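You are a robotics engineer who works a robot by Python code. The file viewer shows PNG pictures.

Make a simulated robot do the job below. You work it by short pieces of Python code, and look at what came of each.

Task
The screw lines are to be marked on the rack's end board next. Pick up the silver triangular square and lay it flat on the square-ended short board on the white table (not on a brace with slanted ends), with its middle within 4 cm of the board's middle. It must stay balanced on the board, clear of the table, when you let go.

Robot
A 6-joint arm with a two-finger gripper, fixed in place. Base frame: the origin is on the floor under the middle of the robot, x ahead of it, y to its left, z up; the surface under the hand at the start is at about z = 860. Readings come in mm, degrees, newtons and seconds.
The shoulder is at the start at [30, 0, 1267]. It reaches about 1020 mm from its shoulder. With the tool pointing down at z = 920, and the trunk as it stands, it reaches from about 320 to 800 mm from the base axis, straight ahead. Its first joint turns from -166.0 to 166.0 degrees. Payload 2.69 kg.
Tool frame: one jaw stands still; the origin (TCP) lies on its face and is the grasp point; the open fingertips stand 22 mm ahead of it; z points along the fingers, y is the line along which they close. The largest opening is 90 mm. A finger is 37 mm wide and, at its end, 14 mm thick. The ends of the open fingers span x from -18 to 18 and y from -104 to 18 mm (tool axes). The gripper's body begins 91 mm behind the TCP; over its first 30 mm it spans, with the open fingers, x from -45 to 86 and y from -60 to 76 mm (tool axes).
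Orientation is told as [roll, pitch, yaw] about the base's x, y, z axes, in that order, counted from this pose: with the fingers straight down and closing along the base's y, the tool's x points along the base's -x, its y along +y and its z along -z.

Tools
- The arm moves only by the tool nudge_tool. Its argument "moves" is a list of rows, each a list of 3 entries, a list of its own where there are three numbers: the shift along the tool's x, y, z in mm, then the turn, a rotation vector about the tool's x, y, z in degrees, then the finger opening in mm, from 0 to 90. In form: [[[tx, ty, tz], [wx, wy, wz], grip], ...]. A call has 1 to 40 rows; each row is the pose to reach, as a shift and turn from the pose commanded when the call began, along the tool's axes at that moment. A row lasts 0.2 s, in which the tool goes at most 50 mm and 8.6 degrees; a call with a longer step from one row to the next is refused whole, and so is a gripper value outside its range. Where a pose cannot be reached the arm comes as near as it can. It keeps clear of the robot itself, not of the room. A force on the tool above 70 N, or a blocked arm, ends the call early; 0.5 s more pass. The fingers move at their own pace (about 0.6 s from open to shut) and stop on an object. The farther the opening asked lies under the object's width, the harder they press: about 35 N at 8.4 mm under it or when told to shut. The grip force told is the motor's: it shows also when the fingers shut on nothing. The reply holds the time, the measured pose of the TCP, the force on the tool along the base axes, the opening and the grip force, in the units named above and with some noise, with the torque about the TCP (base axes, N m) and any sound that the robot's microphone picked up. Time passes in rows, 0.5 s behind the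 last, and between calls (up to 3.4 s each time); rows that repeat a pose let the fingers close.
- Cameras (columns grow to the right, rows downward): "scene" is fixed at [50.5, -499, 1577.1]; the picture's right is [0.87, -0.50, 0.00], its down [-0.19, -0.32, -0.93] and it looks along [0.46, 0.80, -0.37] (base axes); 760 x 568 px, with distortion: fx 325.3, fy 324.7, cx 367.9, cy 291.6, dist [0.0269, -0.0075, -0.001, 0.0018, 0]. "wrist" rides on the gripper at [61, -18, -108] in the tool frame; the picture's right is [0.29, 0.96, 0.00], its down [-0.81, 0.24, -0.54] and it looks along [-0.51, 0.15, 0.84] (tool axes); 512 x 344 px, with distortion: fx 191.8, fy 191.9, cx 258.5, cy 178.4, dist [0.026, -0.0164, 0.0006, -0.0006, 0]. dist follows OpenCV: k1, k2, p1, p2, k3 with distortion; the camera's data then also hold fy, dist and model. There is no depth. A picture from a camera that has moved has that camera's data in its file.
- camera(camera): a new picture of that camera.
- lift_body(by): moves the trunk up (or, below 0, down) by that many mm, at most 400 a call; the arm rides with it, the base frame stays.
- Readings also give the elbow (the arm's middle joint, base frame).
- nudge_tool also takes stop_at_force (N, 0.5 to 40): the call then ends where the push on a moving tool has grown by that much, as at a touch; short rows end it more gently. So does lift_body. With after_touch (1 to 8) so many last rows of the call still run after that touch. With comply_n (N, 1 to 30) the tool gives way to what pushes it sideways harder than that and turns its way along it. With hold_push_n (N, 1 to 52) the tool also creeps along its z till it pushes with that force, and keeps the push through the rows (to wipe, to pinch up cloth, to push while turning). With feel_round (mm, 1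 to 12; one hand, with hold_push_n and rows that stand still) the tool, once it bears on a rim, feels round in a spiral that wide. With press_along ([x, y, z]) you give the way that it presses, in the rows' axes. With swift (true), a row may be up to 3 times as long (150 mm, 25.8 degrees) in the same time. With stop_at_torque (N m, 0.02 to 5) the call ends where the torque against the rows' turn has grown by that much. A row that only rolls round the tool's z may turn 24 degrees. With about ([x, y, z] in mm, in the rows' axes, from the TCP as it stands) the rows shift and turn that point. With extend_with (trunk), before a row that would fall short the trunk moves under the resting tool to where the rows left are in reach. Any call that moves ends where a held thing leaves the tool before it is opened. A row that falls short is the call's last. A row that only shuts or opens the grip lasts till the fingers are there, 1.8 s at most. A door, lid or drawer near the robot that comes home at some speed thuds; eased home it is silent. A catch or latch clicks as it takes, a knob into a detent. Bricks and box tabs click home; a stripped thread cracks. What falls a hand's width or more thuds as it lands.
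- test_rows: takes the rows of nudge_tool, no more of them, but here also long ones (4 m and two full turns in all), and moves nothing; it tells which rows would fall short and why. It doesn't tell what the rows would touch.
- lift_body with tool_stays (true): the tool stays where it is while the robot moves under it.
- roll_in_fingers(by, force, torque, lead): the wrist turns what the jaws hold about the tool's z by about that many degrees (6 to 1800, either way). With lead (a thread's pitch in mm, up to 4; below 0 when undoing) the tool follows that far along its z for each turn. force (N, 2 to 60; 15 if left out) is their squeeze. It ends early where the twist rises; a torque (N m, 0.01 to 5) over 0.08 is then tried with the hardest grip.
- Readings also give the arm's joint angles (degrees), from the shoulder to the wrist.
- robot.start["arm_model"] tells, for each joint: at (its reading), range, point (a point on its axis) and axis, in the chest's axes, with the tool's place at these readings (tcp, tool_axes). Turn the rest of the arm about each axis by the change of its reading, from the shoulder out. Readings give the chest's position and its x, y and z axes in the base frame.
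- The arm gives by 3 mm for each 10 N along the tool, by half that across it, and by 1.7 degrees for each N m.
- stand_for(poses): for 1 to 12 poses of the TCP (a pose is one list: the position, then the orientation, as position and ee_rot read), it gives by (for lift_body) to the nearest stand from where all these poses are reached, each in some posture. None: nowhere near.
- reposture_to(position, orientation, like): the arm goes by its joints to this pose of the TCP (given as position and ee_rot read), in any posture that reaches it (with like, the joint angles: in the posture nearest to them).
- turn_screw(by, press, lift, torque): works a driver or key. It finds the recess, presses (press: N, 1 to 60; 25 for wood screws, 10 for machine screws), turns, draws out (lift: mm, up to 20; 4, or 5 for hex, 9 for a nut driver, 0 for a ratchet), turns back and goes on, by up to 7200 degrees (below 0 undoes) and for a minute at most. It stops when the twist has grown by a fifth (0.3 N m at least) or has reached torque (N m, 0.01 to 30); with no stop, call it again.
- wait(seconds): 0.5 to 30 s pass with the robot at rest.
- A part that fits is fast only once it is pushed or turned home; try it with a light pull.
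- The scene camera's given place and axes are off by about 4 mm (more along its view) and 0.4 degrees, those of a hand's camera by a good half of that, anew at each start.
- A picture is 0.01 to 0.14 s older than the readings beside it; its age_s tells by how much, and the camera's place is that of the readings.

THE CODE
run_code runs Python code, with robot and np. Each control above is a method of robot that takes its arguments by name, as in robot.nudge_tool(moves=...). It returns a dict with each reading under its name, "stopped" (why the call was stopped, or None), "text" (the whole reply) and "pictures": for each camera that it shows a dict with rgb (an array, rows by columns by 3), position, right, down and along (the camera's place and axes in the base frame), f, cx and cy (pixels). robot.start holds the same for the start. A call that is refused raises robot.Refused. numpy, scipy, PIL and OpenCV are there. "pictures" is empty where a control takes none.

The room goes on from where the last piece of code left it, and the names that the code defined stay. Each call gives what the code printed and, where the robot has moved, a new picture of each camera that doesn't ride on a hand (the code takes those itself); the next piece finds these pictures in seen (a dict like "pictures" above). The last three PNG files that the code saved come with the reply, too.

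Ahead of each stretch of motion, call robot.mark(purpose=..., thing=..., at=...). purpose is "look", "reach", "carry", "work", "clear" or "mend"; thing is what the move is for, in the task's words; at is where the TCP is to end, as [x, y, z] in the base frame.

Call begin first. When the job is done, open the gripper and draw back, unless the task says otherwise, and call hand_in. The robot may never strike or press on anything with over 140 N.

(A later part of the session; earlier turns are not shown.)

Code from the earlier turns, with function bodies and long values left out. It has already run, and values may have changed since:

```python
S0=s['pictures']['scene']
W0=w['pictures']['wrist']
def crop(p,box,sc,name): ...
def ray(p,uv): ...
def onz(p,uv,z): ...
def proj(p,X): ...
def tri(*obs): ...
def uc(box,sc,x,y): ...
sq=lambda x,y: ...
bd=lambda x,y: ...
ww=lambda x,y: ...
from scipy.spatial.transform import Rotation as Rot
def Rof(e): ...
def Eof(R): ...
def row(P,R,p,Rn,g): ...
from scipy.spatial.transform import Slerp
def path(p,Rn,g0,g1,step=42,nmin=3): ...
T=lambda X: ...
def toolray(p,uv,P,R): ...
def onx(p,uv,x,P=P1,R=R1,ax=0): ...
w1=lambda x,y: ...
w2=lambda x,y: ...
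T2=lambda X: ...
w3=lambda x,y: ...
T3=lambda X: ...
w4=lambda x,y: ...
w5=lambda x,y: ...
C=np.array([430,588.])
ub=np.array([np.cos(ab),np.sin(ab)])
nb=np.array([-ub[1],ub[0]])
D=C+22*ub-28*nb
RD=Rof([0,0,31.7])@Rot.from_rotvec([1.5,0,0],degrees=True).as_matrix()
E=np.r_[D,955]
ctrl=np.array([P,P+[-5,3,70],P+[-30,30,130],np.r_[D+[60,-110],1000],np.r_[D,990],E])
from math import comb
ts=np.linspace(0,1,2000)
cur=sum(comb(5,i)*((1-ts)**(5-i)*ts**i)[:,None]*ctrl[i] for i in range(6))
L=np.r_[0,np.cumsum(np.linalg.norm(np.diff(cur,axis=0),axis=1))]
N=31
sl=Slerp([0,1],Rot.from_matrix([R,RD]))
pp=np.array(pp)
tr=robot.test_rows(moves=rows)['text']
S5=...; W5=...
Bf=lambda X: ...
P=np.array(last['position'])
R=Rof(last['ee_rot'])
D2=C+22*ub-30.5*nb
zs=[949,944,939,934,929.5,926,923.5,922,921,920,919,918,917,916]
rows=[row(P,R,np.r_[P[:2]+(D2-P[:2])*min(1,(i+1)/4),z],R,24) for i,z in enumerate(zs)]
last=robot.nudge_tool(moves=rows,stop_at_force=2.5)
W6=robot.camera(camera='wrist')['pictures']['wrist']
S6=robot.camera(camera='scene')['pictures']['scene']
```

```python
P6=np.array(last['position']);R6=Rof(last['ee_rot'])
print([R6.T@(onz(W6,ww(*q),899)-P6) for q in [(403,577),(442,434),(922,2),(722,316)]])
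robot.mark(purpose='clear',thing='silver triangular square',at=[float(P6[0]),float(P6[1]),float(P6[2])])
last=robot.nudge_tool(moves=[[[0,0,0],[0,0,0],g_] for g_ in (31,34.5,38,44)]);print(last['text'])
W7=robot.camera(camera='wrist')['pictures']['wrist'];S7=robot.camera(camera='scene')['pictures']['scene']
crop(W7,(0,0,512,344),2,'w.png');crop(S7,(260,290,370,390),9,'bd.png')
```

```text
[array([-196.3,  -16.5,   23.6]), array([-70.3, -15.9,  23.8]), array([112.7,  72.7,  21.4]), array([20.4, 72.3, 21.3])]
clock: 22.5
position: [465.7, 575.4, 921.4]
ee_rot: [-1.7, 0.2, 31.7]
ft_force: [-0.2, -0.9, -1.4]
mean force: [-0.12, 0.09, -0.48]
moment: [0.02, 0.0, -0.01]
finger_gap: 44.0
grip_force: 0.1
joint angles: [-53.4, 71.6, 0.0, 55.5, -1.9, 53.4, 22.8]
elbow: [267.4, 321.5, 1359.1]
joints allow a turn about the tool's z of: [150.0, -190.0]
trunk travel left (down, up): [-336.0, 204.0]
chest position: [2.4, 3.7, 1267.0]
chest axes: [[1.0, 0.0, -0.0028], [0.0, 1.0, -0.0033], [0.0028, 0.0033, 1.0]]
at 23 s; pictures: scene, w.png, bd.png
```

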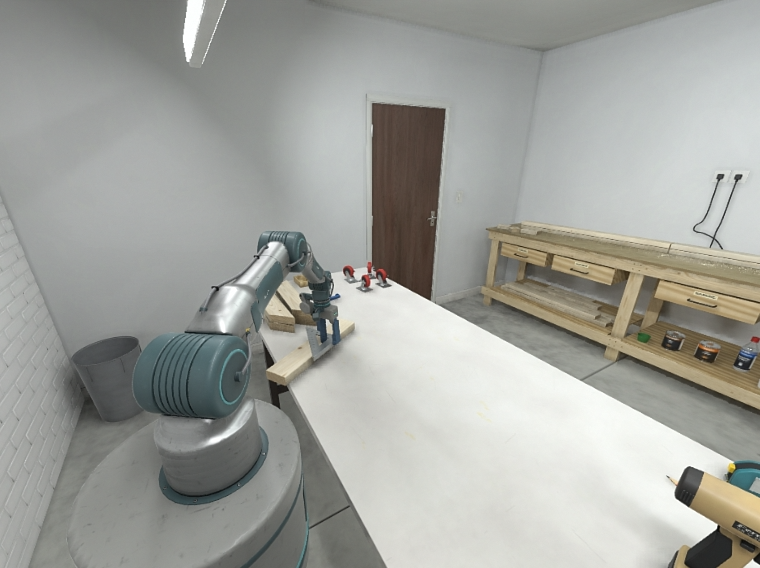

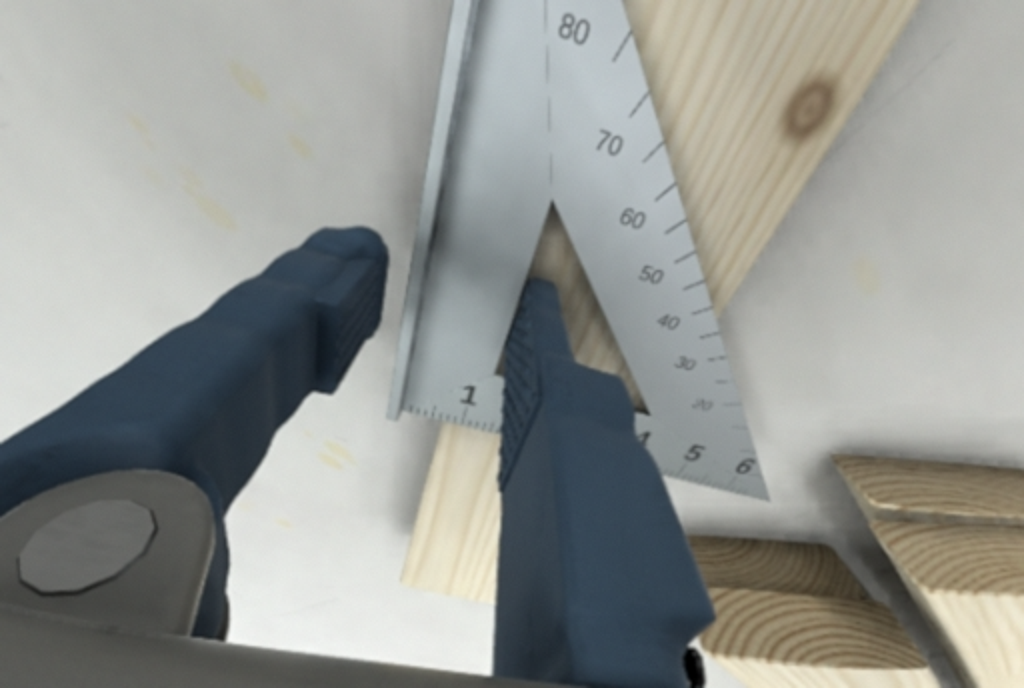

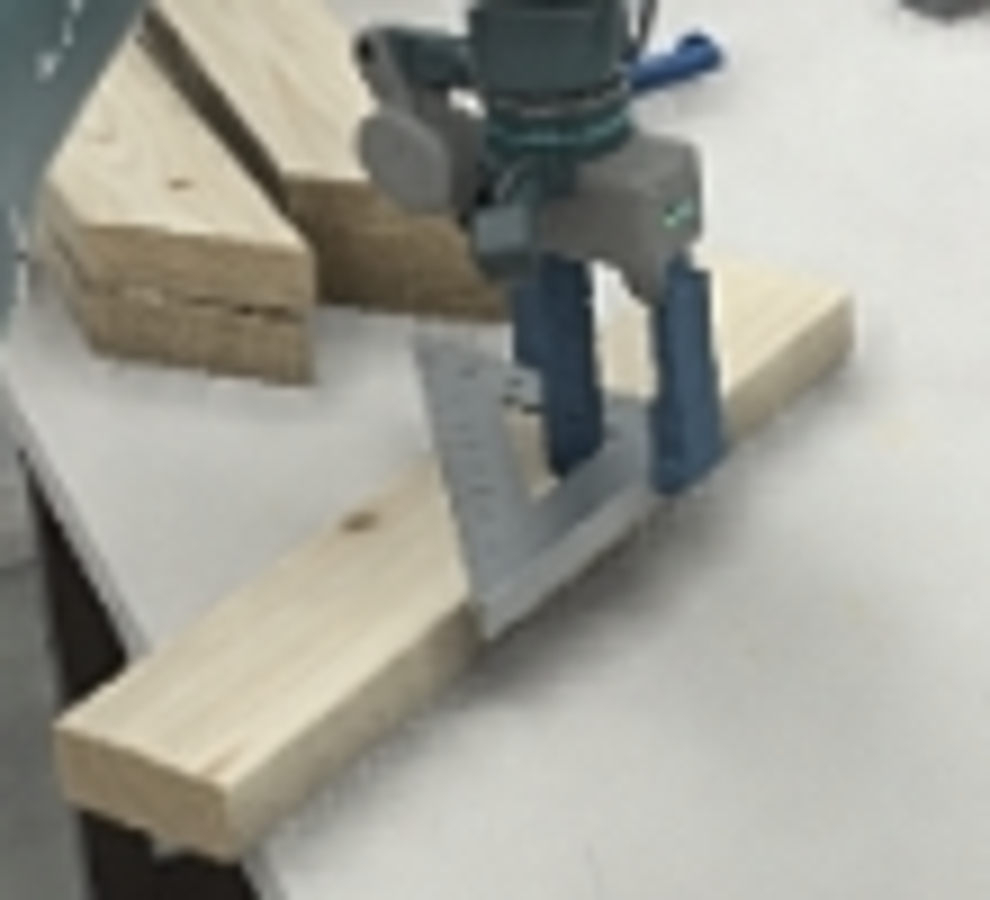

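```python
P=np.array(last['position']);R=Rof(last['ee_rot'])
rows=[[[0,y,-z],[0,0,0],g_] for y,z,g_ in [(1.5,3,48),(2.5,10,54),(3,24,62),(3,48,72),(3,80,82),(3,112,90),(3,138,90),(3,154,90),(3,160,90)]]
robot.mark(purpose='clear',thing='silver triangular square',at=(P+R@np.array([0,3,-160])).tolist())
last=robot.nudge_tool(moves=rows);print(last['text'])
W8=robot.camera(camera='wrist')['pictures']['wrist'];S8=robot.camera(camera='scene')['pictures']['scene']
crop(W8,(0,0,512,344),2,'w.png');crop(S8,(260,290,370,390),9,'bd.png')
```

```text
clock: 24.8
position: [461.9, 582.2, 1081.6]
ee_rot: [-1.7, 0.3, 31.7]
ft_force: [-0.3, 0.7, 0.4]
moment: [-0.01, 0.02, 0.02]
finger_gap: 90.0
grip_force: 0.1
joint angles: [-53.9, 58.5, 0.0, 56.6, -1.6, 65.7, 22.9]
elbow: [246.9, 297.3, 1445.3]
joints allow a turn about the tool's z of: [150.0, -190.0]
trunk travel left (down, up): [-336.0, 204.0]
chest position: [2.2, 3.6, 1267.0]
chest axes: [[1.0, 0.0, -0.0027], [0.0, 1.0, -0.0032], [0.0027, 0.0032, 1.0]]
at 25 s; pictures: scene, w.png, bd.png
```

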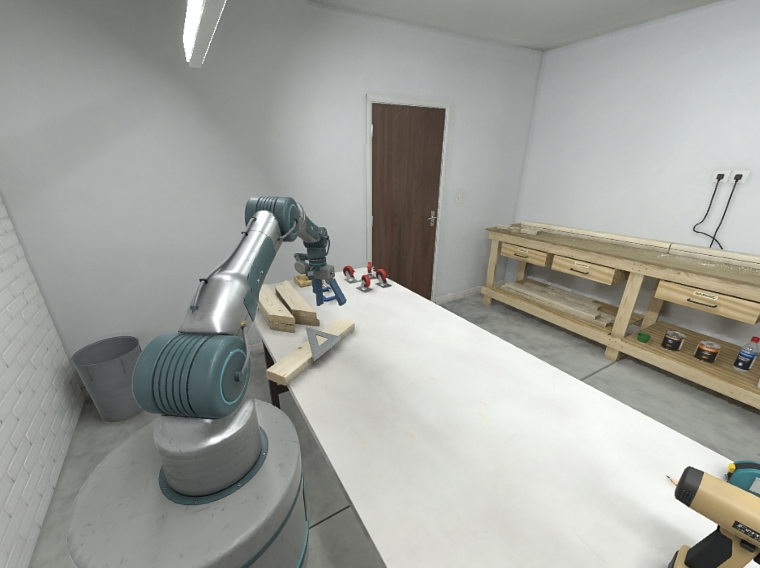

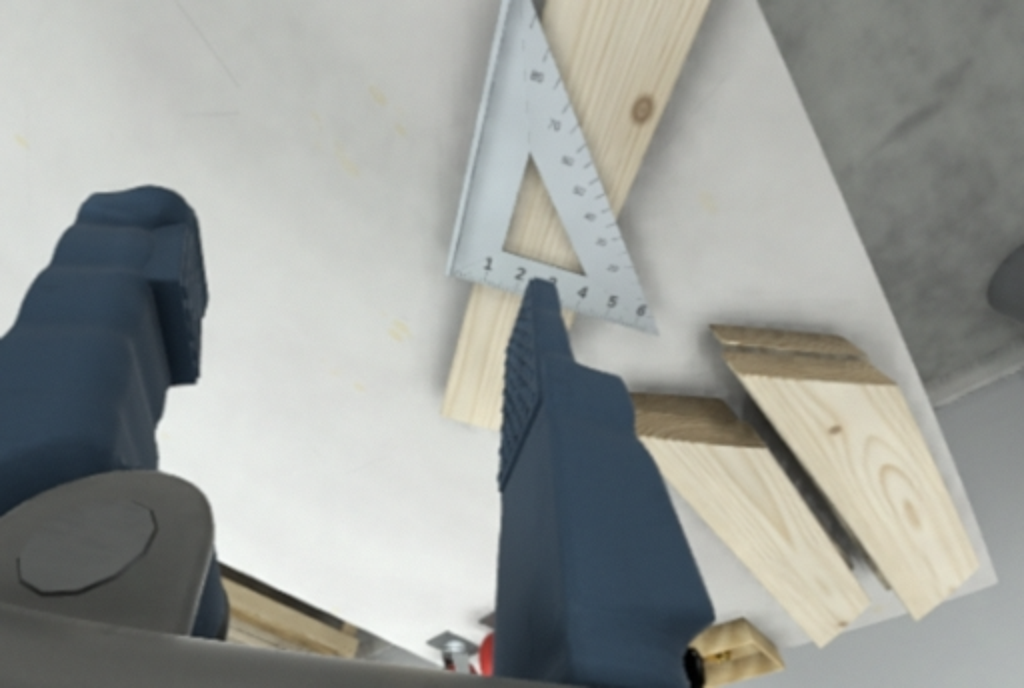

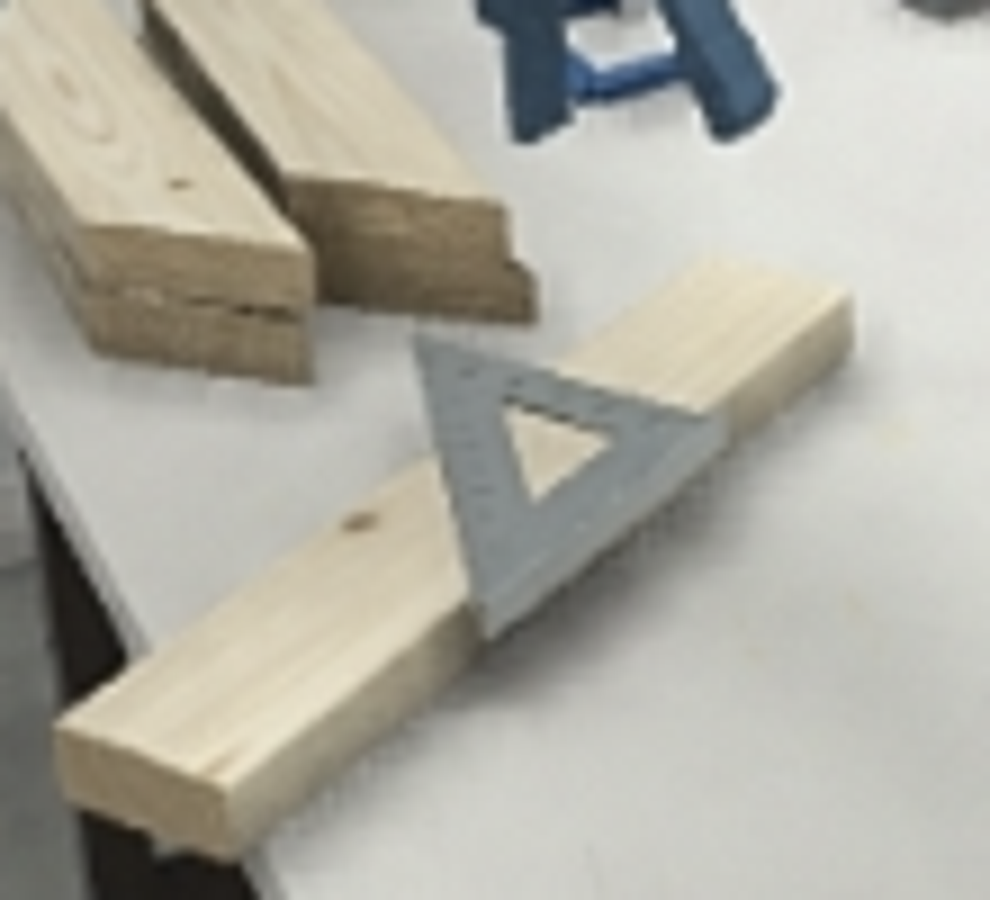

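```python
b9=lambda x,y:uc((260,290),9,x,y)
ra=Bf(onz(W8,ww(448,275),911));tp=Bf(onz(W8,ww(659,335),903));nr=Bf(onz(S8,b9(490,612),911))
print(ra,tp,nr,'scene',Bf(onz(S8,b9(727,412),911)),Bf(onz(S8,b9(413,335),903)))
print('edges',[Bf(onz(W8,ww(*q),899)) for q in [(442,415),(473,285),(711,1),(617,218)]])
mid=np.array([-1,-2.])
print('centroid off',np.linalg.norm((ra+tp+nr)[:2]/3-mid),'box middle off',np.linalg.norm((tp+nr)[:2]/2-mid))
print(tri((W8,ww(659,335)),(S8,b9(413,335))),tri((W8,ww(502,251)),(S8,b9(614,440))),tri((W8,ww(531,153)),(S8,b9(533,503))))
```

```text
[ 76.8 -66.4 911. ] [ 78.8 112.4 903. ] [-100.7  -71.6  911. ] scene [ 81.7 -67.2 911. ] [ 83.9 115.6 903. ]
edges [array([224.3, -45.2, 899. ]), array([ 83.8, -46.9, 899. ]), array([-118.5,   42.5,  899. ]), array([  3.4,  41. , 899. ])]
centroid off 20.369114940131027 box middle off 24.48943948385912
(array([437.8, 721.8, 907.8]), [np.float64(0.11553400406277056), np.float64(0.11553400406288496)]) (array([486.6, 587.1, 904.2]), [np.float64(2.073461969490983), np.float64(2.0734619694909715)]) (array([431. , 551.9, 906. ]), [np.float64(0.34852245892812866), np.float64(0.34852245892814276)])
at 25 s; pictures: none, as the robot has not moved
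```

Request:
hand_in()

```text
Handed in.
```

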